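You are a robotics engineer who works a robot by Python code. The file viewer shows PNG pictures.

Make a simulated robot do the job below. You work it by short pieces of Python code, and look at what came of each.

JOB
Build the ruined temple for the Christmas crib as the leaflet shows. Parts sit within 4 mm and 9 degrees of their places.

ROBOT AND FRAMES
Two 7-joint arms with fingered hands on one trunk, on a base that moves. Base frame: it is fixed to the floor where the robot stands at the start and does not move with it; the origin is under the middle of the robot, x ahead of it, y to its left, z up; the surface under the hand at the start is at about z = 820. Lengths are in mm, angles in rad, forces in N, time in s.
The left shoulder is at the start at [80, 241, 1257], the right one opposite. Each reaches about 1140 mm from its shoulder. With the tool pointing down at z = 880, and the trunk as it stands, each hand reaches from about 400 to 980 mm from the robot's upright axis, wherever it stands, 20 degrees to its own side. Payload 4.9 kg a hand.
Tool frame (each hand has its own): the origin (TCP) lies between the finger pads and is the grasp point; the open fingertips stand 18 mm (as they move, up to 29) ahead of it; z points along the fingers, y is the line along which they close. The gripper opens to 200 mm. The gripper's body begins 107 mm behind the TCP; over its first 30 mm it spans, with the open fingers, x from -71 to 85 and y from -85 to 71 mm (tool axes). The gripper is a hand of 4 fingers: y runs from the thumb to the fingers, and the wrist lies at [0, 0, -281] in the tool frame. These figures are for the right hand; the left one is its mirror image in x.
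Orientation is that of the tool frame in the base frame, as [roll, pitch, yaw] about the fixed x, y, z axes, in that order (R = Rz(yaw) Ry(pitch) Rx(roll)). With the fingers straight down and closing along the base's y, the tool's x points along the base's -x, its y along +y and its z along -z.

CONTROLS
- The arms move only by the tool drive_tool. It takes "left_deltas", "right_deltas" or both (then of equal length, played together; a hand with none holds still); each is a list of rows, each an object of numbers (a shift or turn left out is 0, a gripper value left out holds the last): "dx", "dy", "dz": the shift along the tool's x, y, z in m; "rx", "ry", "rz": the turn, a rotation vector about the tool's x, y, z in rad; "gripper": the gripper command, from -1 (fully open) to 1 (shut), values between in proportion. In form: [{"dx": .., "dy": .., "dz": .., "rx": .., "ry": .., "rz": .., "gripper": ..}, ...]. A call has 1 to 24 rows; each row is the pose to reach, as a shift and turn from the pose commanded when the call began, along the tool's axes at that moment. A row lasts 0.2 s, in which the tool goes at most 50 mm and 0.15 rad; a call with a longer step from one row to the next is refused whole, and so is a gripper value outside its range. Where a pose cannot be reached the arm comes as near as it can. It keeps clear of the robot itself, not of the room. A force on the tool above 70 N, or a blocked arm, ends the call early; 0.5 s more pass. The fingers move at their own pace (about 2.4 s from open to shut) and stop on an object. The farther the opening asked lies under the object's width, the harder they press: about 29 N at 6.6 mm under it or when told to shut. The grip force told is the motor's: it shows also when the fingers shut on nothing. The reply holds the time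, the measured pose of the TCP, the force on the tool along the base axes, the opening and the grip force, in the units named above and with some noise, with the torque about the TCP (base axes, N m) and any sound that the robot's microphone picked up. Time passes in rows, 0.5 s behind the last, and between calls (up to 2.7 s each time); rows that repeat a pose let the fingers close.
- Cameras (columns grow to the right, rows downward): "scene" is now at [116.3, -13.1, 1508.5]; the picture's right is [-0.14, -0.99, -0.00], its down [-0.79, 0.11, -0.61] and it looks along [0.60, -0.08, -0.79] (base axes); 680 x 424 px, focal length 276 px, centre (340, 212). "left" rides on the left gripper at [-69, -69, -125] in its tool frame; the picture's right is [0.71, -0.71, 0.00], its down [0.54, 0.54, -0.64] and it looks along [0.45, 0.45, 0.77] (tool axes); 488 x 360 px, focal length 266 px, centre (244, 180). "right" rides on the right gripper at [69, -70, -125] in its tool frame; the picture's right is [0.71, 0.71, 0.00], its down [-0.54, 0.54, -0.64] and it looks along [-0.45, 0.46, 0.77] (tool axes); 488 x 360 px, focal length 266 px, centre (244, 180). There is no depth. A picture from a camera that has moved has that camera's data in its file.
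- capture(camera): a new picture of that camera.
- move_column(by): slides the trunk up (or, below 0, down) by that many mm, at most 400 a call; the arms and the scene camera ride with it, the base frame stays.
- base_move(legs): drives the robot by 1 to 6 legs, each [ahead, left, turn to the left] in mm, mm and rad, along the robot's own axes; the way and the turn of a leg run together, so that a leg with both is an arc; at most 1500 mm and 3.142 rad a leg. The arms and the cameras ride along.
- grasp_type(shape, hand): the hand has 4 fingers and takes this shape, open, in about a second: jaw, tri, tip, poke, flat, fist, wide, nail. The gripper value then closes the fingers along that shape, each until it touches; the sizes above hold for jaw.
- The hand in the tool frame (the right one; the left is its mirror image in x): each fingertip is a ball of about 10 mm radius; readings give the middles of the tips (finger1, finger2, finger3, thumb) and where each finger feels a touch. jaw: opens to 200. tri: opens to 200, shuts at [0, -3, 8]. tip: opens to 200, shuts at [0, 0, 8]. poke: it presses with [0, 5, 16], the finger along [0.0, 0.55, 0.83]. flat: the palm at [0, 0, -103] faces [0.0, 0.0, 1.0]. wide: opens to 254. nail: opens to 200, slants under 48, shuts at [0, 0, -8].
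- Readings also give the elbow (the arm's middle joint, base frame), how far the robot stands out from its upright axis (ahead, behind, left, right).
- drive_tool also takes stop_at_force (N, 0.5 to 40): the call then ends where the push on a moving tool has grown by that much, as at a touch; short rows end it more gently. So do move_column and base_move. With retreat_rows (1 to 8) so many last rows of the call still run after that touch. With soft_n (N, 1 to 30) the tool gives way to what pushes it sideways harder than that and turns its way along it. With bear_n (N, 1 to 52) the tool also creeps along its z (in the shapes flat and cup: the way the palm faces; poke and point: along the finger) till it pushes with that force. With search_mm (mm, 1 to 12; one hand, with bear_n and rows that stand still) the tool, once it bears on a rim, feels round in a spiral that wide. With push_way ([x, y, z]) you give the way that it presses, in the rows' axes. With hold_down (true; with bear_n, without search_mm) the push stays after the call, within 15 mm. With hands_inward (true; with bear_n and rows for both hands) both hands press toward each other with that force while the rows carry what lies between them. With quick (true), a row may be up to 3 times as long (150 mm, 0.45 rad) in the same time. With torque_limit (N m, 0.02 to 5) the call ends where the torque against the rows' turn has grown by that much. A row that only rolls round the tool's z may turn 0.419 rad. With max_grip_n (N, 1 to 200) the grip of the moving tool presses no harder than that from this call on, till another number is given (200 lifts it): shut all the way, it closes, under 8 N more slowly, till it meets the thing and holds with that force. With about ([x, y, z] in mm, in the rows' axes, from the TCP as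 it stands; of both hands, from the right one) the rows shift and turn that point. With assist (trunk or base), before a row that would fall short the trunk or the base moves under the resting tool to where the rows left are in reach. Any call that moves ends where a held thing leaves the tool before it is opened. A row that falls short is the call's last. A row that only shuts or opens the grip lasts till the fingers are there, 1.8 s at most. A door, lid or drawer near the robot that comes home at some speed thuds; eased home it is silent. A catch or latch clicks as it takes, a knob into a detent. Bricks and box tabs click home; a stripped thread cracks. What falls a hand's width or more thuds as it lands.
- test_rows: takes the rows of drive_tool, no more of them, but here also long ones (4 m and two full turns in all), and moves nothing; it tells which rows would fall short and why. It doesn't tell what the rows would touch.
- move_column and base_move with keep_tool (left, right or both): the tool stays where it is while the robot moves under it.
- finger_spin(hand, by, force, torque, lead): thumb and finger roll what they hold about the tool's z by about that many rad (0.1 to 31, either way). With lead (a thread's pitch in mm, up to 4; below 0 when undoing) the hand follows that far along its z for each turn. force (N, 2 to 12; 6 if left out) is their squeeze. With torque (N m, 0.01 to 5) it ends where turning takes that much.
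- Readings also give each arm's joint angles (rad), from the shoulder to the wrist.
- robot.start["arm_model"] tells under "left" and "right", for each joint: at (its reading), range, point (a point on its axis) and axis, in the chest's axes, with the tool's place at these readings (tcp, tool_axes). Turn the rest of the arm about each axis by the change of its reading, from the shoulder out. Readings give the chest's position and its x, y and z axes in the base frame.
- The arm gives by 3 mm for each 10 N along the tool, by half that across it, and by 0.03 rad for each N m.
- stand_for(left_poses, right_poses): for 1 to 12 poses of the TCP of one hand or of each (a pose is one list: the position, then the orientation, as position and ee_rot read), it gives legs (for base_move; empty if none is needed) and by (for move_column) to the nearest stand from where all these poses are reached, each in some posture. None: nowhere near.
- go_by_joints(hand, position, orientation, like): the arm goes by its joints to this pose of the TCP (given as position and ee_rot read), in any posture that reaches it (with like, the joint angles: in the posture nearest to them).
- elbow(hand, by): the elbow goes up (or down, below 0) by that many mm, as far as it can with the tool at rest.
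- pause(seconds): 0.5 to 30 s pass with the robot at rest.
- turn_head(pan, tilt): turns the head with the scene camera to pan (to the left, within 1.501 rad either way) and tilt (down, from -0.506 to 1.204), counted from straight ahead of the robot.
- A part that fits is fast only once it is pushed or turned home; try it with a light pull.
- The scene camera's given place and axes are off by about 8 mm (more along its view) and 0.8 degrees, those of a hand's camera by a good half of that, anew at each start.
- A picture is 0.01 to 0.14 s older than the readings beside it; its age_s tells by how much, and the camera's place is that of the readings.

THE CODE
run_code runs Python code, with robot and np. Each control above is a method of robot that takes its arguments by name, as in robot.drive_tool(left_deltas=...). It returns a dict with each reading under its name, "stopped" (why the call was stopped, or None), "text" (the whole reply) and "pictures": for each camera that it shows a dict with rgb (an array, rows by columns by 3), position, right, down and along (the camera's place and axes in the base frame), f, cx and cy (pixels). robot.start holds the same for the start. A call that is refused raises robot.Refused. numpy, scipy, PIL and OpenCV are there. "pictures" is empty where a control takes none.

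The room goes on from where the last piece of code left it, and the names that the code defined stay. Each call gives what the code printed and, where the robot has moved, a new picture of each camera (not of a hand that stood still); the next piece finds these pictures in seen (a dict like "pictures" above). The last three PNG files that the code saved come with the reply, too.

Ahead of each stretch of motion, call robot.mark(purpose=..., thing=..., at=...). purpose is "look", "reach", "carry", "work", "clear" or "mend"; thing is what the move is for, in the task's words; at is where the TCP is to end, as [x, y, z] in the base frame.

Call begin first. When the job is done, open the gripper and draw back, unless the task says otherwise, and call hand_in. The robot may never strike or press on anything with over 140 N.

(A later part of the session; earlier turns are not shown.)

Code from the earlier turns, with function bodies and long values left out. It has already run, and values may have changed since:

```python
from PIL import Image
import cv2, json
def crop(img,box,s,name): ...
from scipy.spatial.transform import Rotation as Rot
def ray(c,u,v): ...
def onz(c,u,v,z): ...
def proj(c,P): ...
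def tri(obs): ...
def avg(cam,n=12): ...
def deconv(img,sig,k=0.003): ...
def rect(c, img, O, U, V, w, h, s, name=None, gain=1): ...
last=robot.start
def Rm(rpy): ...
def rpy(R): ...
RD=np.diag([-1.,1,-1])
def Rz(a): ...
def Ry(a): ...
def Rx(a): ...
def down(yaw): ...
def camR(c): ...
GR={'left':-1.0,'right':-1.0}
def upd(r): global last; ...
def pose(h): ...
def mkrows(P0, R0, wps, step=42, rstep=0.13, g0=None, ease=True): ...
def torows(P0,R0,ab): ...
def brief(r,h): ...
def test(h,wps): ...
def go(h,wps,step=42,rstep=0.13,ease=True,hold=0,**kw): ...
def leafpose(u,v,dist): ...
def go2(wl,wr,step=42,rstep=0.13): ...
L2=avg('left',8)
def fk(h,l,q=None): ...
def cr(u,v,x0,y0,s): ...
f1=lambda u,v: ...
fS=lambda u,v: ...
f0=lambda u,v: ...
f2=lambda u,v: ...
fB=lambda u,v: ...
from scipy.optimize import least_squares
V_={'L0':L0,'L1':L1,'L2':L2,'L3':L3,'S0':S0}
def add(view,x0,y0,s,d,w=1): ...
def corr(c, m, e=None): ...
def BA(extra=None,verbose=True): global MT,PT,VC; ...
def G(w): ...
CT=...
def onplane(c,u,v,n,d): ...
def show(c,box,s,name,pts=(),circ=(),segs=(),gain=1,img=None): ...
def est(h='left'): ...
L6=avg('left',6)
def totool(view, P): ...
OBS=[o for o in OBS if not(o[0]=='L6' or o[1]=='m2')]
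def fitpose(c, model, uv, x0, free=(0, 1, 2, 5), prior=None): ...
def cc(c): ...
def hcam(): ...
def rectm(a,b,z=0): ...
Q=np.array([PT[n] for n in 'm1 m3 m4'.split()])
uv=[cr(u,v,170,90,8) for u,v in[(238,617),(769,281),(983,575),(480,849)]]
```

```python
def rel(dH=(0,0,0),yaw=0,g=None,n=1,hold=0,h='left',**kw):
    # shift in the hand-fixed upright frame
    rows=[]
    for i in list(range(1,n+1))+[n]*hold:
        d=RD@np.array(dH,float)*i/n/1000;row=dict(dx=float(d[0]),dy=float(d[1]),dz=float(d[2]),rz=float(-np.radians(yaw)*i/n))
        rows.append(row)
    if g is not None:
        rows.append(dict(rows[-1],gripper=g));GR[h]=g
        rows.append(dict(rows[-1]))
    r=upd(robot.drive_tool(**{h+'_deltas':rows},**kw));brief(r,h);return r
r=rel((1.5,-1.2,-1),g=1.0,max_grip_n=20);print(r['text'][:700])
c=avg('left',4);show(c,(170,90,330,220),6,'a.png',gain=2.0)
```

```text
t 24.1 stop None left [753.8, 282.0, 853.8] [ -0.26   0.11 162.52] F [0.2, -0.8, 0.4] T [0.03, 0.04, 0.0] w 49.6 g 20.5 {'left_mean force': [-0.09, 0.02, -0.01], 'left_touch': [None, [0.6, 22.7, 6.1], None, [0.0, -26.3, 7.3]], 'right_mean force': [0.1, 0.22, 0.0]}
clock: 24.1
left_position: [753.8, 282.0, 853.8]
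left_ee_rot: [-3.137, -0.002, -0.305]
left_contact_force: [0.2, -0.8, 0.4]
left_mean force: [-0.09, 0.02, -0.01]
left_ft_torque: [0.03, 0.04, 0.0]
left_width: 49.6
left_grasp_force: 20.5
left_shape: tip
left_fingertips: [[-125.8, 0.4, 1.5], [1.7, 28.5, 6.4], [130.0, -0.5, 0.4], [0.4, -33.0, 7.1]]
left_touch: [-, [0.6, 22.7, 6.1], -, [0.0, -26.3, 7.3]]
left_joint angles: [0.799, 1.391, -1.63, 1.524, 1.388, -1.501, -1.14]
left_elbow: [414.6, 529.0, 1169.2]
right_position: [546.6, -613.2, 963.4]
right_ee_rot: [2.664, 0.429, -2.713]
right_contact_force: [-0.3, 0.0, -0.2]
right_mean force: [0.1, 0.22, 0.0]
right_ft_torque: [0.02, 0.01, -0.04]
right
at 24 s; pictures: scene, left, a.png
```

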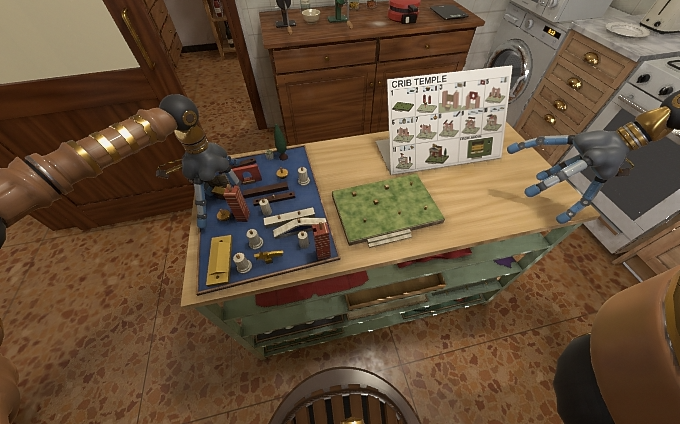

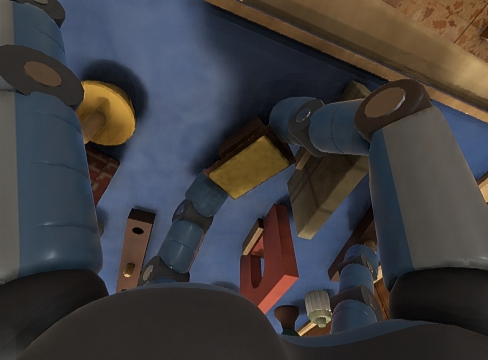

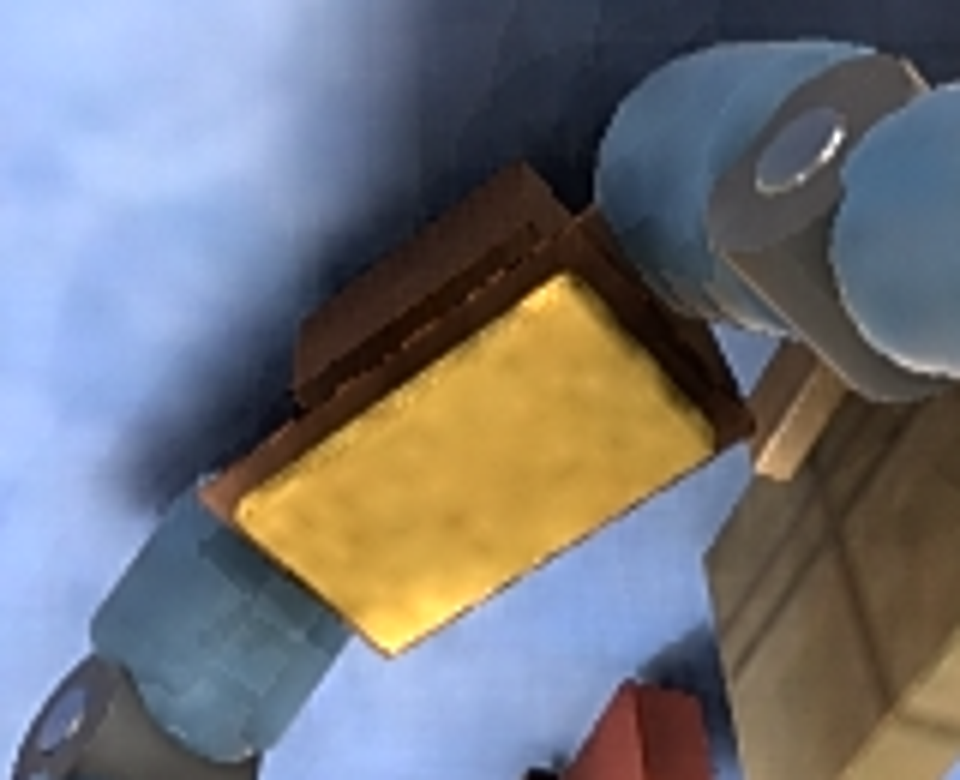

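```python
robot.mark(purpose='carry',thing='manger',at=[643,-197,869])
P,R=pose('left')
r=go('left',[(P+[0,0,60],R),(P+[0,-5,150],down(-194)),((725,190,1018),down(-188)),((665,-120,1005),down(-170)),((651,-204,925),down(-166))],step=40,hold=1)
print(last['left_fingertips'])
L7=avg('left',6);V_['L7']=L7
show(L7,(120,0,400,220),5,'a.png',gain=1.6)
```

```text
t 28.5 stop None left [650.9, -208.2, 926.0] [   0.15    0.   -166.25] F [-0.2, -0.4, 0.3] T [-0.01, 0.02, 0.02] w 49.6 g 20.1 {'left_touch': [None, [0.8, 22.1, 6.5], None, [-1.4, -26.0, 7.8]]}
[[-122.7, 1.1, 3.8], [0.1, 28.9, 5.8], [123.4, 0.1, 3.5], [0.4, -33.0, 7.1]]
at 28 s; pictures: scene, left, a.png
```

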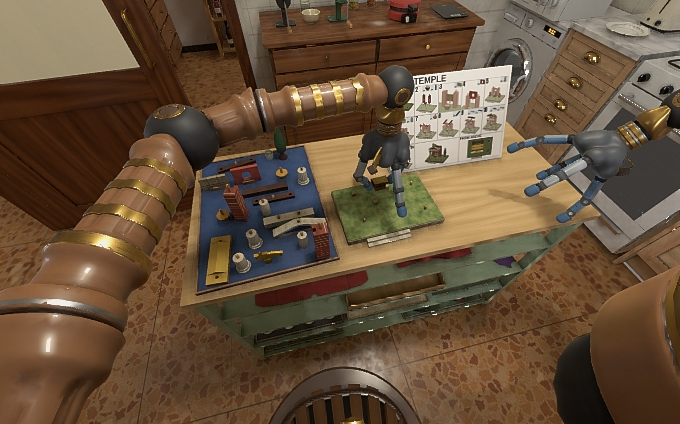

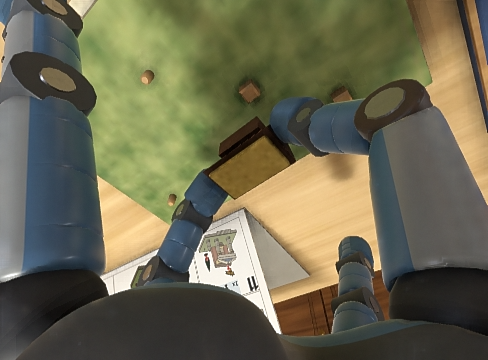

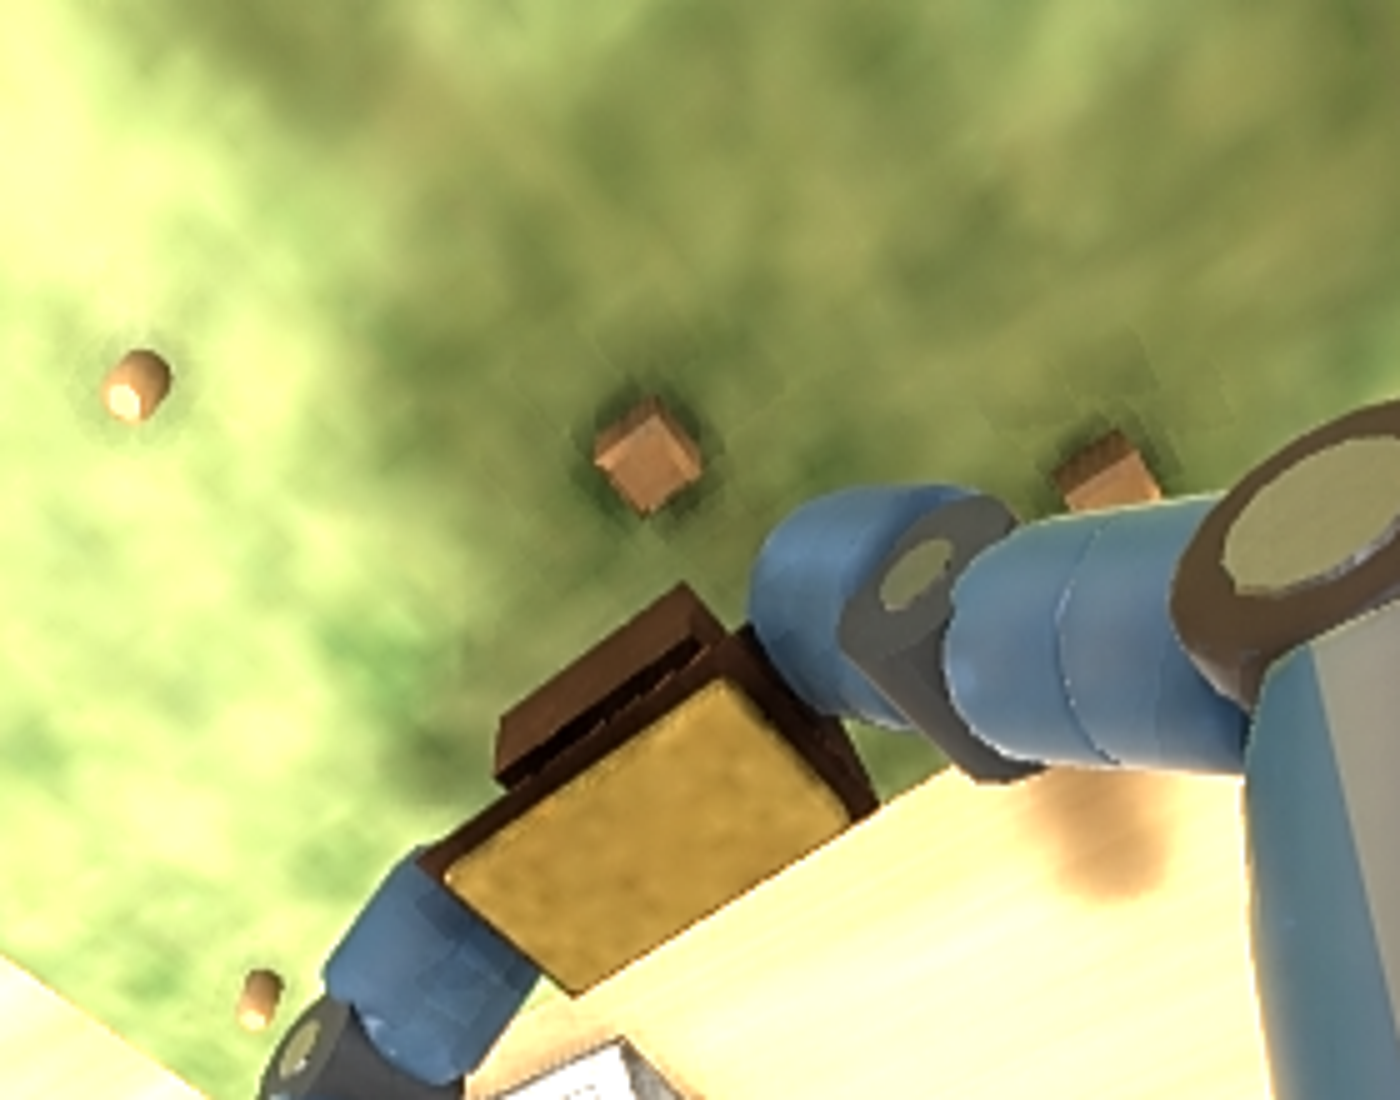

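```python
def patches(items,name='a.png',half=13,s=12,cols=4,gain=1.3):
    # items: (label,img,u,v); a tick marks the given point, at the middle of each tile
    T=[];n=2*half*s
    for lab,img,u,v in items:
        xs=(np.arange(n)+.5)/s-half-.5
        X,Y=np.meshgrid(u+xs,v+xs)
        t=cv2.remap(img.astype(np.float32),X.astype(np.float32),Y.astype(np.float32),cv2.INTER_CUBIC)
        t=np.clip(t*(gain if gain else 230/np.percentile(t,99)),0,255).astype(np.uint8).copy()
        m=n//2;cv2.circle(t,(m,m),2,(0,255,255),-1)
        cv2.putText(t,lab,(4,16),0,.55,(255,255,255),1,cv2.LINE_AA);t[:,-1]=0;t[-1]=0;T.append(t)
    while len(T)%cols:T.append(np.zeros_like(T[0]))
    Image.fromarray(np.vstack([np.hstack(T[i:i+cols]) for i in range(0,len(T),cols)])).save(name)
add('L7',120,0,5,dict(pm=(647,468),c2=(124,400),cy=(254,1016)))
def obs(v,n): return [o for o in OBS if o[0]==v and o[1]==n][0][2:4]
it=[(v+n,V_[v]['img'])+obs(v,n) for v,n in[('L2',k) for k in'p1 p2 pm c1 c2 c3 cy'.split()]+[('L7',k) for k in('pm','c2','cy')]]
it+=[('L7 p1',L7['img'],342,97),('L7 corner',L7['img'],431,82)]
patches(it,gain=0)
```

```text
at 28 s; pictures: a.png
```

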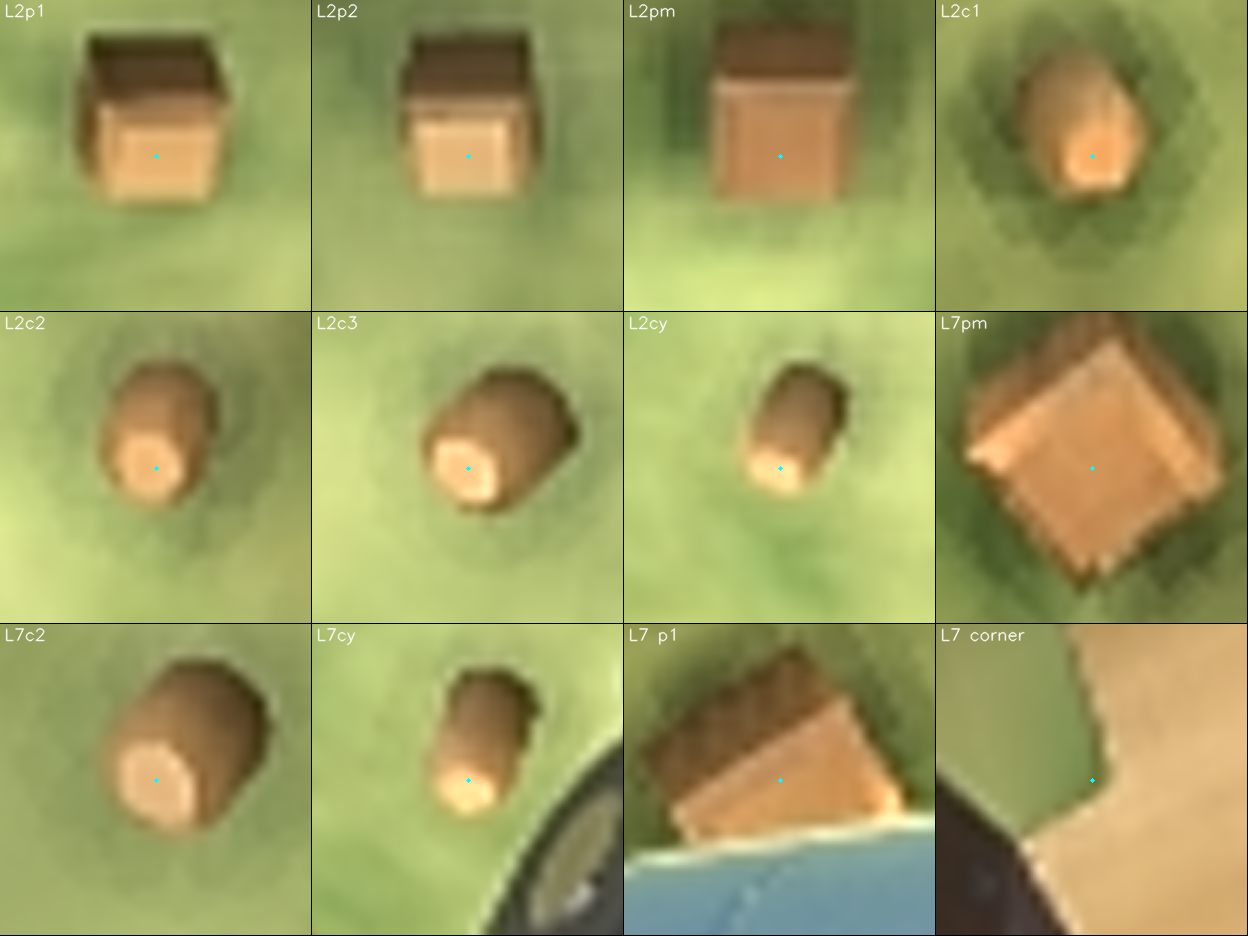

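```python
def nudge(v,d,s=12):
    for i,o in enumerate(OBS):
        if o[0]==v and o[1] in d: OBS[i]=(o[0],o[1],o[2]+d[o[1]][0]/s,o[3]+d[o[1]][1]/s,o[4])
nudge('L2',dict(p1=(6,6),p2=(-4,3),pm=(3,-1),c1=(3,4),c2=(-5,-2),c3=(-4,3),cy=(-4,3)))
nudge('L7',dict(pm=(4,10),c2=(0,3),cy=(-1,13)))
add('L7',431,82,12,dict(bBL=(21,8)))
def extra(X):
    o=[]
    def same(ns,sd):
        z=np.array([X[n][2] for n in ns if n in X]);o.extend((z-z.mean())/sd)
    same(['p1','p2','pm'],.2);same(['c1','c2','c3','cy'],.2);same(['bBL','bBR'],.3)
    same(['bAh1','bAh2','bBh1','bBh2'],.2);same(['colA','colB','colC'],.3);same(['capA','capB'],.3);same(['drumA','drumB'],.3);same(['roof1','roof2'],.2)
    same(['rb1','rb2','rb3','rb4'],.2);same(['ar1','ar2','ar3','ar4'],.2);same(['st1','st2','st3','st4'],.2);same(['red1','red2','red3','red4'],.2);same(['pA1','pA2','pA3','pA4'],.2);same(['bAp','bBp'],.3);same(['arp1','arp2'],.3)
    return o
BA(extra)
print()
for a,b in(('p1','p2'),('c1','c2'),('c1','p1'),('c2','p2'),('bBL','bBR'),('roof1','roof2'),('bAh1','bAh2'),('bBh1','bBh2'),('arp1','arp2')):
    d=PT[b]-PT[a];print(a,b,np.linalg.norm(d[:2]).round(1),np.degrees(np.arctan2(d[1],d[0])).round(2))
show(L7,(190,105,310,210),10,'a.png',gain=2.2)
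```

```text
L [-0.642  1.148  2.044  0.447 -0.241  0.027] sd [0.703 2.102 2.552 0.095 0.125 0.118]
S [-1.076 -1.795  1.358 -0.126 -0.063  0.568] sd [3.151 3.309 3.036 0.206 0.202 0.131]
L0 [-0.078 -0.263  0.4   -0.005  0.007  0.008] rms 0.15 []
L1 [ 0.287  0.065  0.537 -0.009 -0.018  0.013] rms 0.36 [('st2', [-1.1, 0.1]), ('pA1', [0.9, -0.5]), ('pA4', [-1.2, 0.6])]
L2 [-0.069  0.11   0.855 -0.006 -0.012  0.01 ] rms 0.11 []
L3 [ 0.486  0.104  0.348  0.002 -0.004  0.011] rms 0.32 [('red1', [-1.3, 0.0])]
L4 [-0.03   0.116 -0.329  0.006  0.007  0.003] rms 0.38 []
L5 [-0.78  -0.253 -1.153  0.014 -0.007 -0.041] rms 0.24 []
L7 [ 0.086  0.096 -0.841  0.009  0.004 -0.01 ] rms 0.14 []
S0 [ 0.044  0.018  0.01   0.002  0.    -0.002] rms 0.3 [('capB', [-1.2, -0.6])]
bAh1 [710.  170.2 832.7]; bAh2 [721.7  63.3 832.7]; rb1 [736.6 213.  838. ]; rb2 [757.9 215.3 838. ]; rb3 [774.5  72.8 837.8]; rb4 [753.3  71.  837.9]; bBh1 [877.9 297.5 832.7]; bBh2 [910.7 194.9 832.7]; red1 [801.8 243.2 887. ]; red2 [810.5 244.5 887.2]; red3 [821.1 160.2 887.1]; red4 [811.7 158.4 887.1]; st1 [788.5 347.1 872.9]; st2 [798. 348. 873.]; st3 [808.3 264.9 873. ]; st4 [799.5 263.3 872.9]; m1 [728.1 264.6 851.9]; m3 [775.8 291.5 852.9]; m4 [752.9 250.6 851.7]; capB [666.9 267.1 862.4]; capA [820.2  87.2 862.5]; pA1 [642.1 198.8 943.9]; pA2 [646.8 230.6 943.8]; pA3 [681.6 224.2 943.9]; pA4 [675.7 193.4 943.8]; pAp [658.7 212.1 968.8]; ar1 [607.2 143.2 840. ]; arp2 [624.7 100.3 850.4]; tabBL [963.  398.  812.6]; bAp [715.8 117.2 843.3]; bBp [893.  246.6 843.3]; drumA [668.8 140.5 883.1]; ar2 [631.6 146.9 840. ]; ar3 [650.3  -2.7 840. ]; ar4 [623.8  -5.4 840. ]; arp1 [632.3  40.3 850.3]; colA [487.4 198.2 885.6]; colB [558.  169.1 885.7]; colC [783.9  17.1 885.6]; drumB [534.6  33.9 883.1]; roof1 [573.7 266.3 834.1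]; roof2 [463.2 263.3 834. ]; ped [585.9  40.3 874. ]; rf1 [591.2 240.  830. ]; rf2 [589.1 293.6 835.7]; rf3 [446.  289.  835.3]; rf4 [447.8 235.8 831.5]; p1 [ 681.7 -136.5  850.9]; p2 [ 694.3 -245.7  850.9]; pm [ 638.1 -196.8  850.9]; c1 [ 575.7 -148.9  851.2]; c2 [ 587.9 -257.6  851.2]; c3 [ 592.2 -340.4  851.2]; cy [ 696.5 -328.4  851.2]; bBL [708.5 -71.1 839.5]; bBR [ 741.3 -362.7  839.5]; 
p1 p2 109.9 -83.42
c1 c2 109.5 -83.59
c1 p1 106.8 6.67
c2 p2 107.1 6.42
bBL bBR 293.4 -83.57
roof1 roof2 110.5 -178.4
bAh1 bAh2 107.5 -83.72
bBh1 bBh2 107.7 -72.28
arp1 arp2 60.5 97.21
at 28 s; pictures: a.png
```

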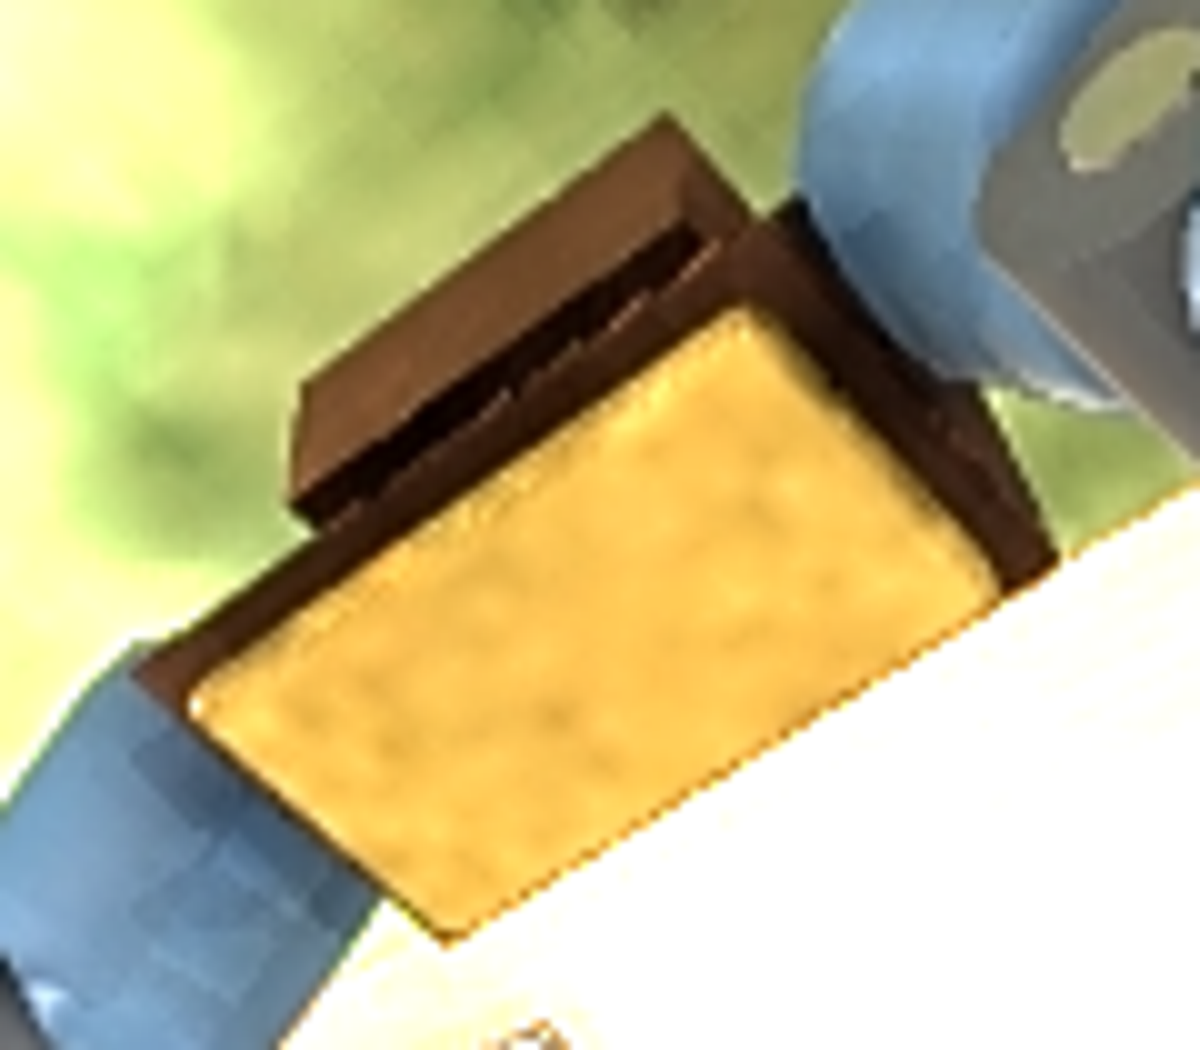

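```python
uv=[cr(u,v,190,105,10) for u,v in[(130,673),(762,222),(1062,560),(447,950)]]
H=hcam()
x=fitpose(H,rectm(47.5,28.2),uv,[0,0,-2,0,0,260])
x2=fitpose(H,rectm(47.5,28.2),uv,[0,0,-2,0,0,260],free=(0,1,2,3,5))
uv6=[cr(u,v,170,90,8) for u,v in[(238,617),(769,281),(983,575),(480,849)]]
fitpose(H,rectm(47.5,28.2),uv6,[0,0,-2,0,0,260],free=(0,1,2,3,5))
x6=fitpose(H,rectm(47.5,28.2),uv6,[0,0,-2,0,0,260])
for xx,f in((x,[cr(303,383,190,105,10),cr(666,110,190,105,10)]),(x6,[cr(383,402,170,90,8),cr(685,200,170,90,8)])):
    print([ (Rz(-xx[5])@(onz(H,u,v,xx[2]-30)-xx[:3])).round(1) for u,v in f])
print(est()[0],VC['L7']['position']-cc(L7)['position'], RD@totool('L7',PT['pm']))
```

```text
fit [  0.42  -2.48  -0.71   0.     0.   265.03] sd [0.28 0.26 0.52 0.24] res [ 0.   0.8  0.3 -0.1 -0.  -0.2 -0.4 -0.7]
fit [  0.19  -2.25  -1.15  -2.03   0.   265.19] sd [0.3  0.28 0.55 0.79 0.25] res [ 0.3  0.4  0.1 -0.4 -0.1  0.2 -0.3 -0.2]
fit [  1.57  -1.33  -3.43  -3.03   0.   261.24] sd [0.29 0.28 0.56 0.83 0.25] res [ 0.6  0.1  0.1  0.   0.  -0.5 -0.7  0.4]
fit [  1.9   -1.67  -2.76   0.     0.   261.02] sd [0.28 0.27 0.52 0.24] res [ 0.1  0.8  0.5  0.5  0.1 -1.1 -0.9 -0.3]
[array([-16. ,  10.5, -30. ]), array([ 15.4,  10.3, -30. ])]
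[array([-16.3,   9.9, -30. ]), array([ 15. ,  10.1, -30. ])]
[ 650.4   -207.618  926.49 ] [ 0.086  0.096 -0.841] [  9.068 -13.241 -75.318]
at 28 s; pictures: none, as the robot has not moved
```

```python
ZB=839.5
GX,GY=np.meshgrid(np.arange(495,750,.7),np.arange(-400,-65,.7),indexing='ij')
BO=PT['bBL'].copy();BU=Rz(6.5)[:,0];BV=Rz(6.5)[:,1]
inb=((GX-BO[0])*BU[0]+(GY-BO[1])*BU[1]<-5)&((GX-BO[0])*BU[0]+(GY-BO[1])*BU[1]>-195)&((GX-BO[0])*BV[0]+(GY-BO[1])*BV[1]<-5)&((GX-BO[0])*BV[0]+(GY-BO[1])*BV[1]>-288)
def feat(c):
    I=cv2.GaussianBlur(c['img'],(0,0),.7)+2
    m=((I[...,1]>I[...,0]*.99)&(I[...,1]>I[...,2]*1.3)&(I[...,1]>35)).astype(np.uint8)
    m=cv2.erode(m,np.ones((5,5),np.uint8))
    return np.log(I[...,1])*.5+ (np.log(I[...,0])-np.log(I[...,1]))*1.5,m.astype(np.float32)
def ortho(c,F,d=(0,0,0)):
    c=dict(c);c['position']=c['position']+np.array(d)
    uv=proj(c,np.stack([GX,GY,GX*0+ZB],-1)).astype(np.float32)-.5
    a=cv2.remap(F[0].astype(np.float32),uv[...,0],uv[...,1],cv2.INTER_LINEAR);m=(cv2.remap(F[1],uv[...,0],uv[...,1],cv2.INTER_LINEAR)>.99)&inb
    return a,m
def bp(a,m):
    m=m.astype(np.float32);g=lambda s:cv2.GaussianBlur(a*m,(0,0),s)/(cv2.GaussianBlur(m,(0,0),s)+1e-6)
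    return g(1.3)-g(6)
REF=ortho(VC['L2'],feat(L2))
def locate(c,zprior=.6,cam=None):
    c0=cam or cc(c);F=feat(c);a,m=ortho(c0,F);m=m&REF[1];m=cv2.erode(m.astype(np.uint8),np.ones((9,9),np.uint8))>0
    if m.sum()<3000: print('locate: too little grass',m.sum());return c0
    r0=bp(REF[0],m);sd=r0[m].std()
    def res(d): return np.concatenate([(bp(ortho(c0,F,d)[0],m)-r0)[m][::4]/sd/3,np.array(d)/[1.5,1.5,zprior]])
    def jac(d): return np.stack([(res(d+e*.3)-res(d-e*.3))/.6 for e in np.eye(3)],1)
    s=least_squares(res,np.zeros(3),jac=jac,max_nfev=12,loss='soft_l1',f_scale=.3)
    print('locate',s.x.round(2),'n',m.sum(),'ncc',np.corrcoef(bp(ortho(c0,F,s.x)[0],m)[m],r0[m])[0,1].round(2))
    o=dict(c0);o['position']=c0['position']+s.x;return o
locate(L7,2)
def inH(c,P):
    ct=hcam();return ct['position']+(np.asarray(P)-c['position'])@camR(c)@camR(ct).T
r=rel((8.76,-10.93,-41),yaw=-2.25,n=3,hold=1)
c=avg('left',4);print(inH(cc(c),PT['pm']));cl=locate(c,2);print(inH(cl,PT['pm']),est()[0])
```

```text
locate [-0.22  0.17 -0.73] n 47406 ncc 0.93
t 29.6 stop None left [638.2, -197.3, 884.2] [  -0.09   -0.17 -168.08] F [1.0, 0.5, -0.8] T [0.04, -0.01, -0.01] w 49.6 g 19.6 {'left_touch': [None, [0.8, 22.5, 5.6], None, [-1.5, -25.5, 6.5]]}
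[  0.205   1.484 -34.619]
locate [-0.07 -1.45  0.59] n 42103 ncc 0.91
[ -0.165   0.082 -35.212] [ 637.976 -196.123  884.692]
at 30 s; pictures: scene, left
```

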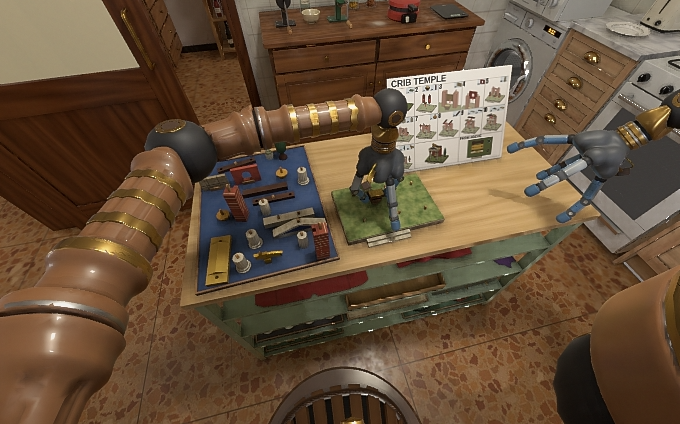

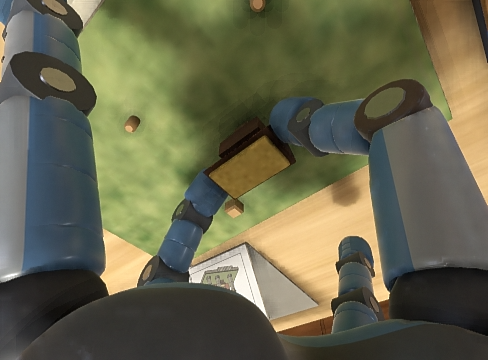

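```python
def seq(ds,yaw=0,h='left',**kw):
    rows=[]
    for d in ds:
        v=RD@np.array(d[:3],float)/1000;row=dict(dx=float(v[0]),dy=float(v[1]),dz=float(v[2]),rz=float(-np.radians(yaw)))
        if len(d)>3: row['gripper']=float(d[3])
        rows.append(row)
    r=upd(robot.drive_tool(**{h+'_deltas':rows},**kw));brief(r,h)
    gs=[d[3] for d in ds if len(d)>3]
    if gs and not r['stopped']: GR[h]=gs[-1]
    ex=[l for l in r['text'].split('\n') if not l.startswith(('left','right','clock','trunk','robot x','stands','chest','head'))]
    if ex: print(ex)
    return r
robot.mark(purpose='work',thing='manger onto its peg',at=[638,-199,868])
r=seq([(-.55,2.3,-z) for z in(1,2,5,8,11,14,17,20)],yaw=-.4,stop_at_force=10)
c=avg('left',4);cl=locate(c,2);print(inH(cl,PT['pm']),est()[0]);show(c,(190,105,310,210),6,'a.png',gain=2.2)
```

```text
t 31.4 stop None left [638.9, -199.9, 869.1] [  -0.21   -0.11 -168.6 ] F [-0.4, 0.4, 3.0] T [0.04, 0.06, 0.03] w 49.7 g 20.3 {'left_touch': [None, [1.2, 21.7, 6.2], None, [-1.7, -25.7, 6.6]]}
locate [-0.22 -1.8   0.34] n 39432 ncc 0.87
[  0.12   -2.503 -18.916] [ 638.972 -198.603  869.258]
at 31 s; pictures: scene, left, a.png
```

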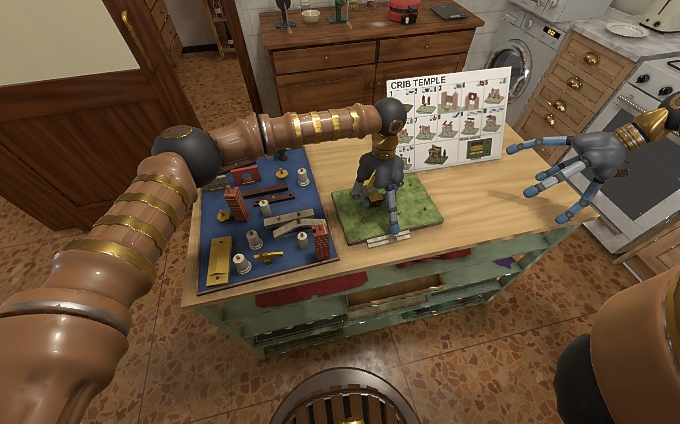

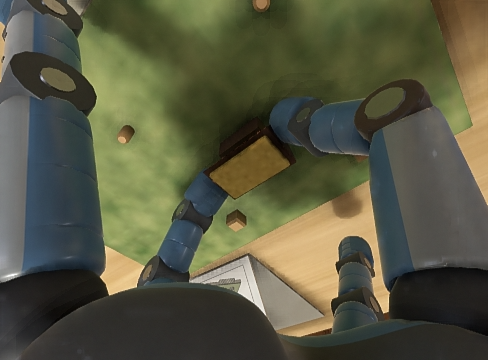

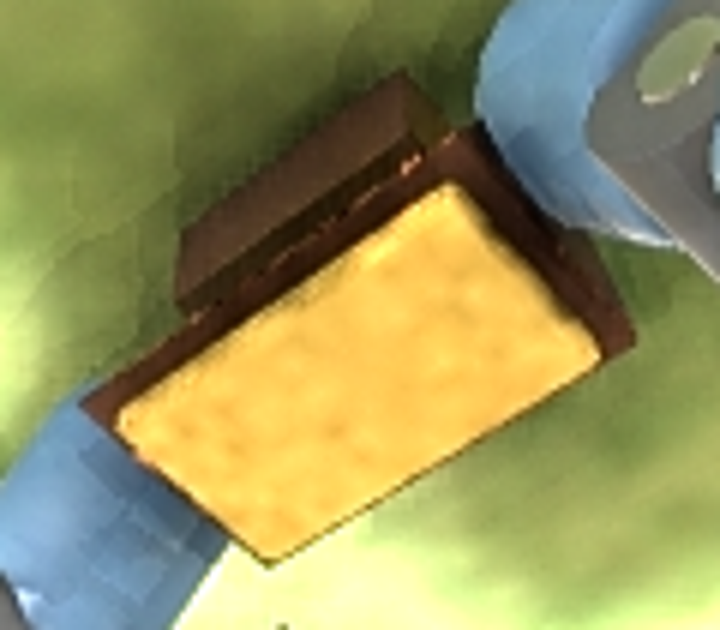

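```python
print([l for l in r['text'].split('\n') if not l.startswith('right')])
r=seq([(0,0,0)]*6,bear_n=15)
c=avg('left',3);cl=locate(c,2);print(inH(cl,PT['pm']),est()[0])
```

```text
['clock: 31.4', 'left_position: [638.9, -199.9, 869.1]', 'left_ee_rot: [-3.138, 0.002, 0.199]', 'left_contact_force: [-0.4, 0.4, 3.0]', 'left_ft_torque: [0.04, 0.06, 0.03]', 'left_width: 49.7', 'left_grasp_force: 20.3', 'left_shape: tip', 'left_fingertips: [[-122.7, 1.1, 3.8], [0.1, 28.9, 5.8], [123.4, 0.1, 3.5], [0.4, -33.0, 7.1]]', 'left_touch: [-, [1.2, 21.7, 6.2], -, [-1.7, -25.7, 6.6]]', 'left_joint angles: [0.005, 1.412, -1.609, 1.388, 1.421, -1.503, 0.019]', 'left_elbow: [519.3, 201.9, 1184.9]', "left joints allow a turn about the tool's z of: [2.967, -2.967]", 'trunk travel left (down, up): [-275.0, 565.0]', 'robot x, y, heading: [1.2, 2.0, 0.001]', 'stands out: [774.0, 300.0, 315.0, 834.0]', 'chest position: [4.5, -5.2, 1258.7]', 'chest axes: [[1.0, 0.0001, -0.0039], [-0.0001, 1.0, 0.0032], [0.0039, -0.0032, 1.0]]', 'head pan, tilt: [-0.14, 0.915]']
t 32.9 stop None left [639.9, -198.9, 867.3] [  -0.21   -0.11 -168.6 ] F [-1.6, 2.8, 16.1] T [0.14, 0.03, 0.04] w 50.4 g 20.1 {'left_mean force': [-0.78, 2.17, 12.47], 'left_touch': [None, [0.6, 22.2, 5.4], None, [-1.1, -26.0, 6.7]], 'right_mean force': [-0.2, 0.18, -0.1]}
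locate [ 1.37 -1.14  0.99] n 38594 ncc 0.87
[  0.42   -2.638 -17.207] [ 638.722 -198.453  867.108]
at 33 s; pictures: scene
```

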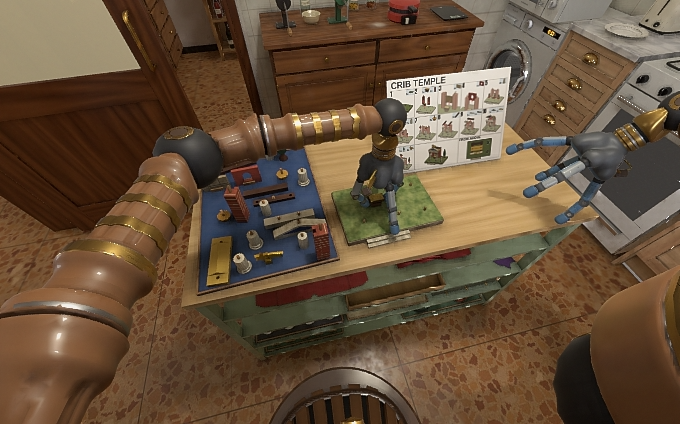

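```python
r=seq([(0,0,1.5),(0,0,3),(0,0,3),(0,0,3)])
c=avg('left',3);cl=locate(c,2);print(inH(cl,PT['pm']),est()[0])
```

```text
t 33.8 stop None left [639.9, -199.0, 867.6] [  -0.26   -0.11 -168.6 ] F [-1.2, 3.7, 9.7] T [0.11, 0.02, -0.01] w 50.2 g 20.0 {'left_mean force': [-0.62, 3.59, 10.16], 'left_touch': [None, [0.3, 22.0, 5.9], None, [-0.7, -25.8, 6.4]], 'right_mean force': [-0.12, -0.14, -0.23]}
locate [ 1.35 -1.14  1.03] n 38634 ncc 0.87
[  0.418  -2.771 -17.59 ] [ 638.76  -198.542  867.423]
at 34 s; pictures: scene
```

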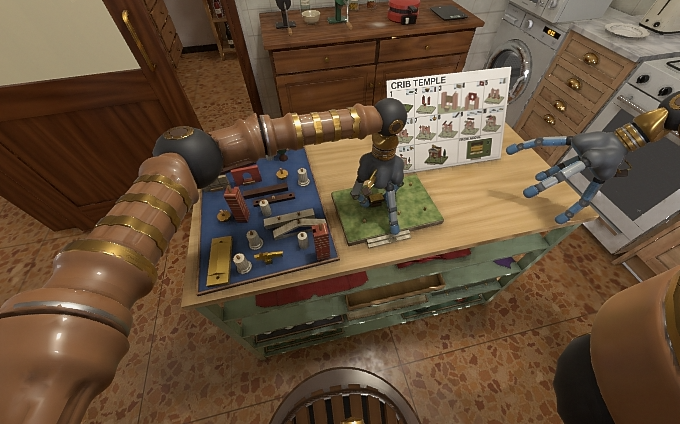

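```python
r=seq([(0,0,3.5),(0,0,7),(0,0,7),(0,0,7)])
c=avg('left',3);cl=locate(c,2);print(inH(cl,PT['pm']),est()[0])
```

```text
t 34.8 stop None left [639.0, -198.7, 871.7] [  -0.21   -0.11 -168.6 ] F [-0.4, 1.6, -0.2] T [0.05, 0.01, 0.01] w 48.5 g 20.1 {'left_mean force': [-0.22, 0.05, -0.7], 'left_touch': [None, [0.2, 21.9, 6.0], None, [-1.5, -25.7, 7.4]], 'right_mean force': [-0.13, -0.17, 0.23]}
locate [-0.54 -0.39  0.1 ] n 39781 ncc 0.88
[  0.212  -2.575 -20.99 ] [ 639.222 -198.603  871.658]
at 35 s; pictures: scene, left
```

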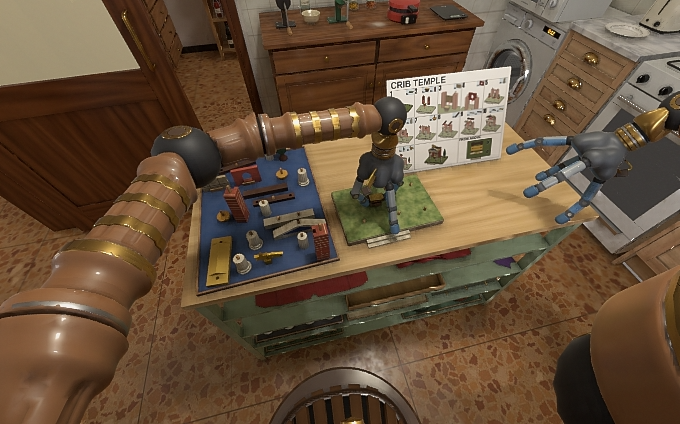

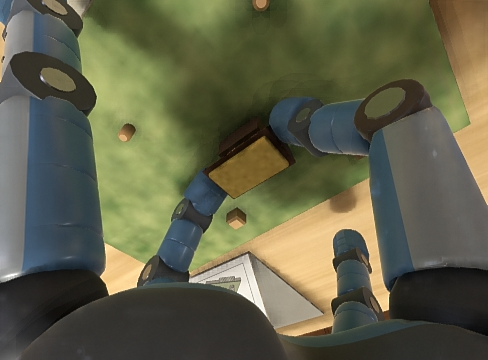

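```python
r=seq([(0,0,-3),(0,0,-6),(0,0,-9),(0,0,-9)],max_grip_n=200)
c=avg('left',3);cl=locate(c,2);print(inH(cl,PT['pm']),est()[0]);c1=c
r=seq([(0,0,0)]*6,bear_n=30)
c=avg('left',3);cl=locate(c,2);print(inH(cl,PT['pm']),est()[0])
show(c1,(190,105,310,210),6,'a.png',gain=2.2);show(c,(190,105,310,210),6,'b.png',gain=2.2)
```

```text
t 35.6 stop None left [637.7, -200.0, 868.2] [  -0.09   -0.11 -168.6 ] F [0.6, 3.7, 15.8] T [0.1, 0.02, -0.06] w 49.2 g 29.1 {'left_touch': [None, [1.6, 22.3, 6.0], None, [-0.6, -26.0, 6.4]]}
locate [ 1.19 -1.8   0.54] n 39155 ncc 0.87
[ -0.12   -2.686 -17.492] [ 637.547 -198.576  867.926]
t 37.1 stop None left [638.4, -198.6, 856.9] [  -0.26   -0.23 -168.6 ] F [-1.5, 6.8, 19.1] T [0.47, 0.08, 0.0] w 48.9 g 29.0 {'left_mean force': [-0.51, 4.01, 20.57], 'left_touch': [None, [0.1, 15.6, 0.3], None, [0.4, -22.0, 5.6]], 'right_mean force': [0.15, 0.02, 0.02]}
locate [ 1.35 -1.36  0.04] n 36721 ncc 0.84
[-0.625 -2.648 -7.094] [ 637.537 -198.267  857.355]
at 37 s; pictures: scene, left, a.png, b.png
```

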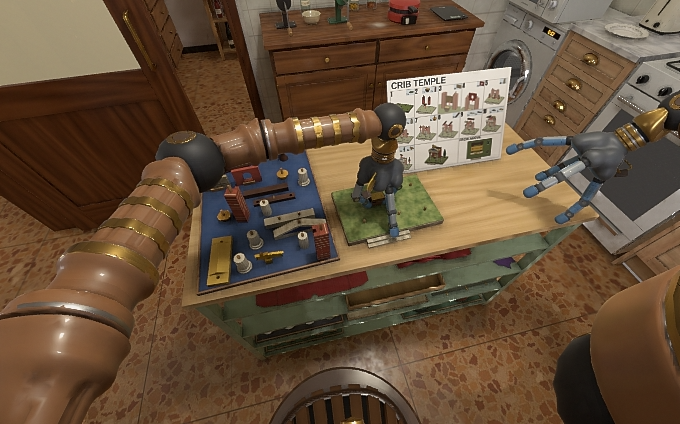

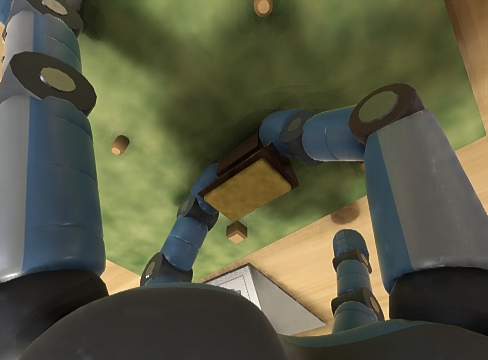

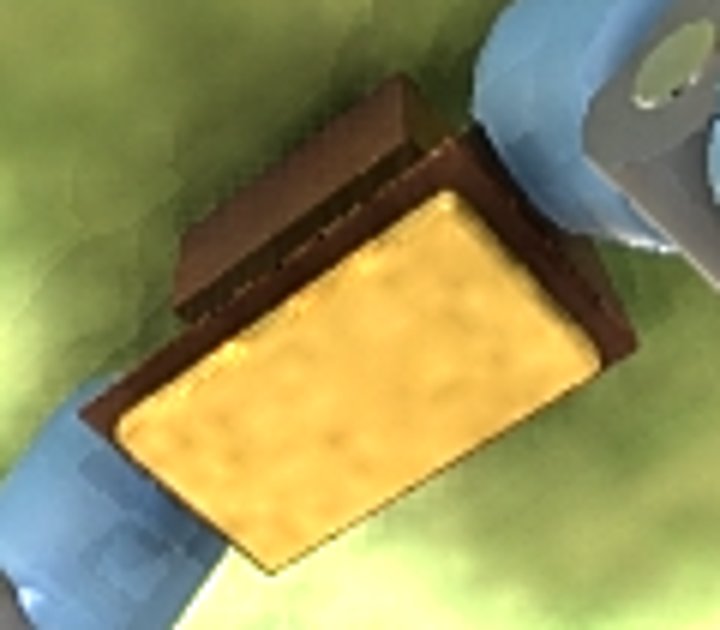

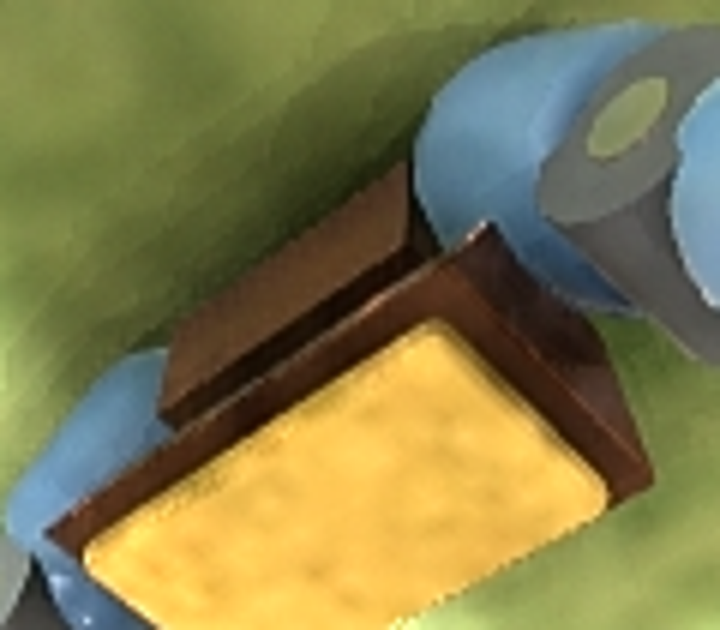

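```python
r=seq([(0,0,4),(0,0,8),(0,0,8),(0,0,8)])
c=avg('left',3);cl=locate(c,2);print(inH(cl,PT['pm']),est()[0]);c1=c
r=seq([(0,0,2),(0,0,4),(0,0,4),(0,0,4)])
c=avg('left',3);cl=locate(c,2);print(inH(cl,PT['pm']),est()[0])
show(c1,(190,115,310,230),5,'a.png',gain=2.2);show(c,(190,115,310,230),5,'b.png',gain=2.2)
```

```text
t 38.0 stop None left [637.9, -199.0, 857.2] [  -0.09   -0.23 -168.71] F [-0.4, 3.7, 5.2] T [0.15, 0.02, -0.05] w 47.3 g 29.2 {'left_mean force': [-0.9, 4.02, 4.96], 'left_touch': [None, [-0.1, 16.5, 0.0], None, [-0.2, -21.9, 2.4]], 'right_mean force': [0.08, 0.02, 0.16]}
locate [ 0.5  -1.69  0.14] n 37035 ncc 0.84
[-0.568 -3.151 -7.621] [ 637.82  -198.431  857.708]
t 38.9 stop None left [638.4, -199.1, 859.5] [   0.21   -0.34 -168.66] F [-0.1, 2.7, -0.9] T [0.03, -0.03, -0.05] w 46.5 g 28.9 {'left_mean force': [-0.24, 2.91, -1.42], 'left_touch': [None, [0.1, 15.0, -0.7], None, [-1.7, -22.2, -0.3]], 'right_mean force': [-0.08, 0.54, 0.39]}
locate [ 1.55 -0.73  1.26] n 36900 ncc 0.84
[-0.668 -3.527 -8.944] [ 637.439 -199.283  858.968]
at 39 s; pictures: scene, a.png, b.png
```

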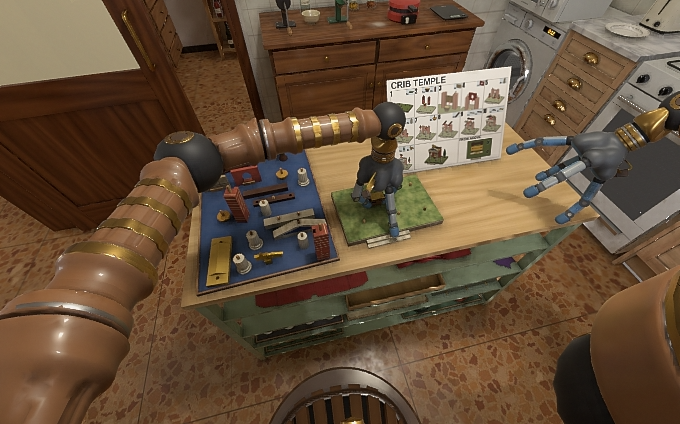

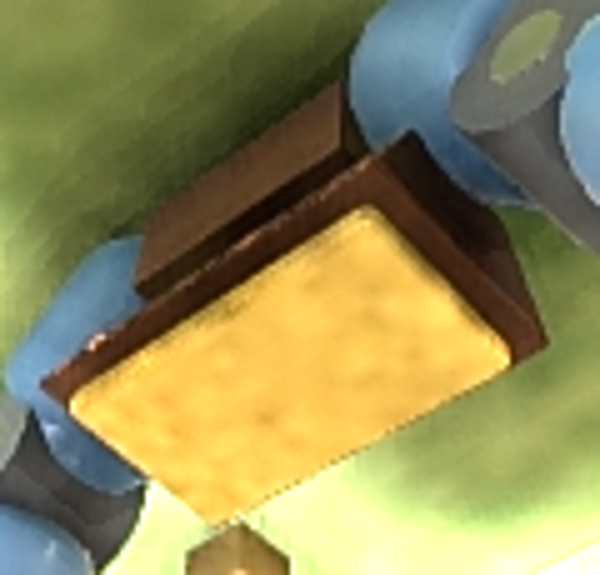

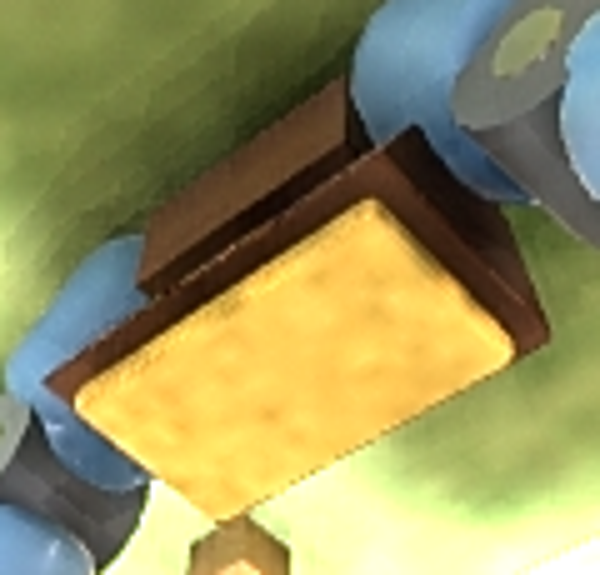

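```python
c1=c
r=seq([(0,0,2.5),(0,0,2.5),(0,0,2.5)])
c=avg('left',3);cl=locate(c,2);print(inH(cl,PT['pm']),est()[0])
show(c,(190,115,310,230),5,'b.png',gain=2.2)
```

```text
t 39.6 stop None left [637.5, -201.2, 863.8] [   0.32   -0.34 -168.66] F [-0.3, 0.4, -0.4] T [-0.02, 0.01, 0.01] w 46.5 g 29.0 {'left_mean force': [0.15, -0.05, 0.1], 'left_touch': [None, [0.1, 15.1, -0.4], None, [0.2, -20.7, -0.7]], 'right_mean force': [-0.42, -0.16, 0.17]}
locate [ 1.22 -1.37  1.1 ] n 38045 ncc 0.85
[ -1.025  -4.858 -13.047] [ 637.214 -200.605  863.288]
at 40 s; pictures: scene, left, b.png
```

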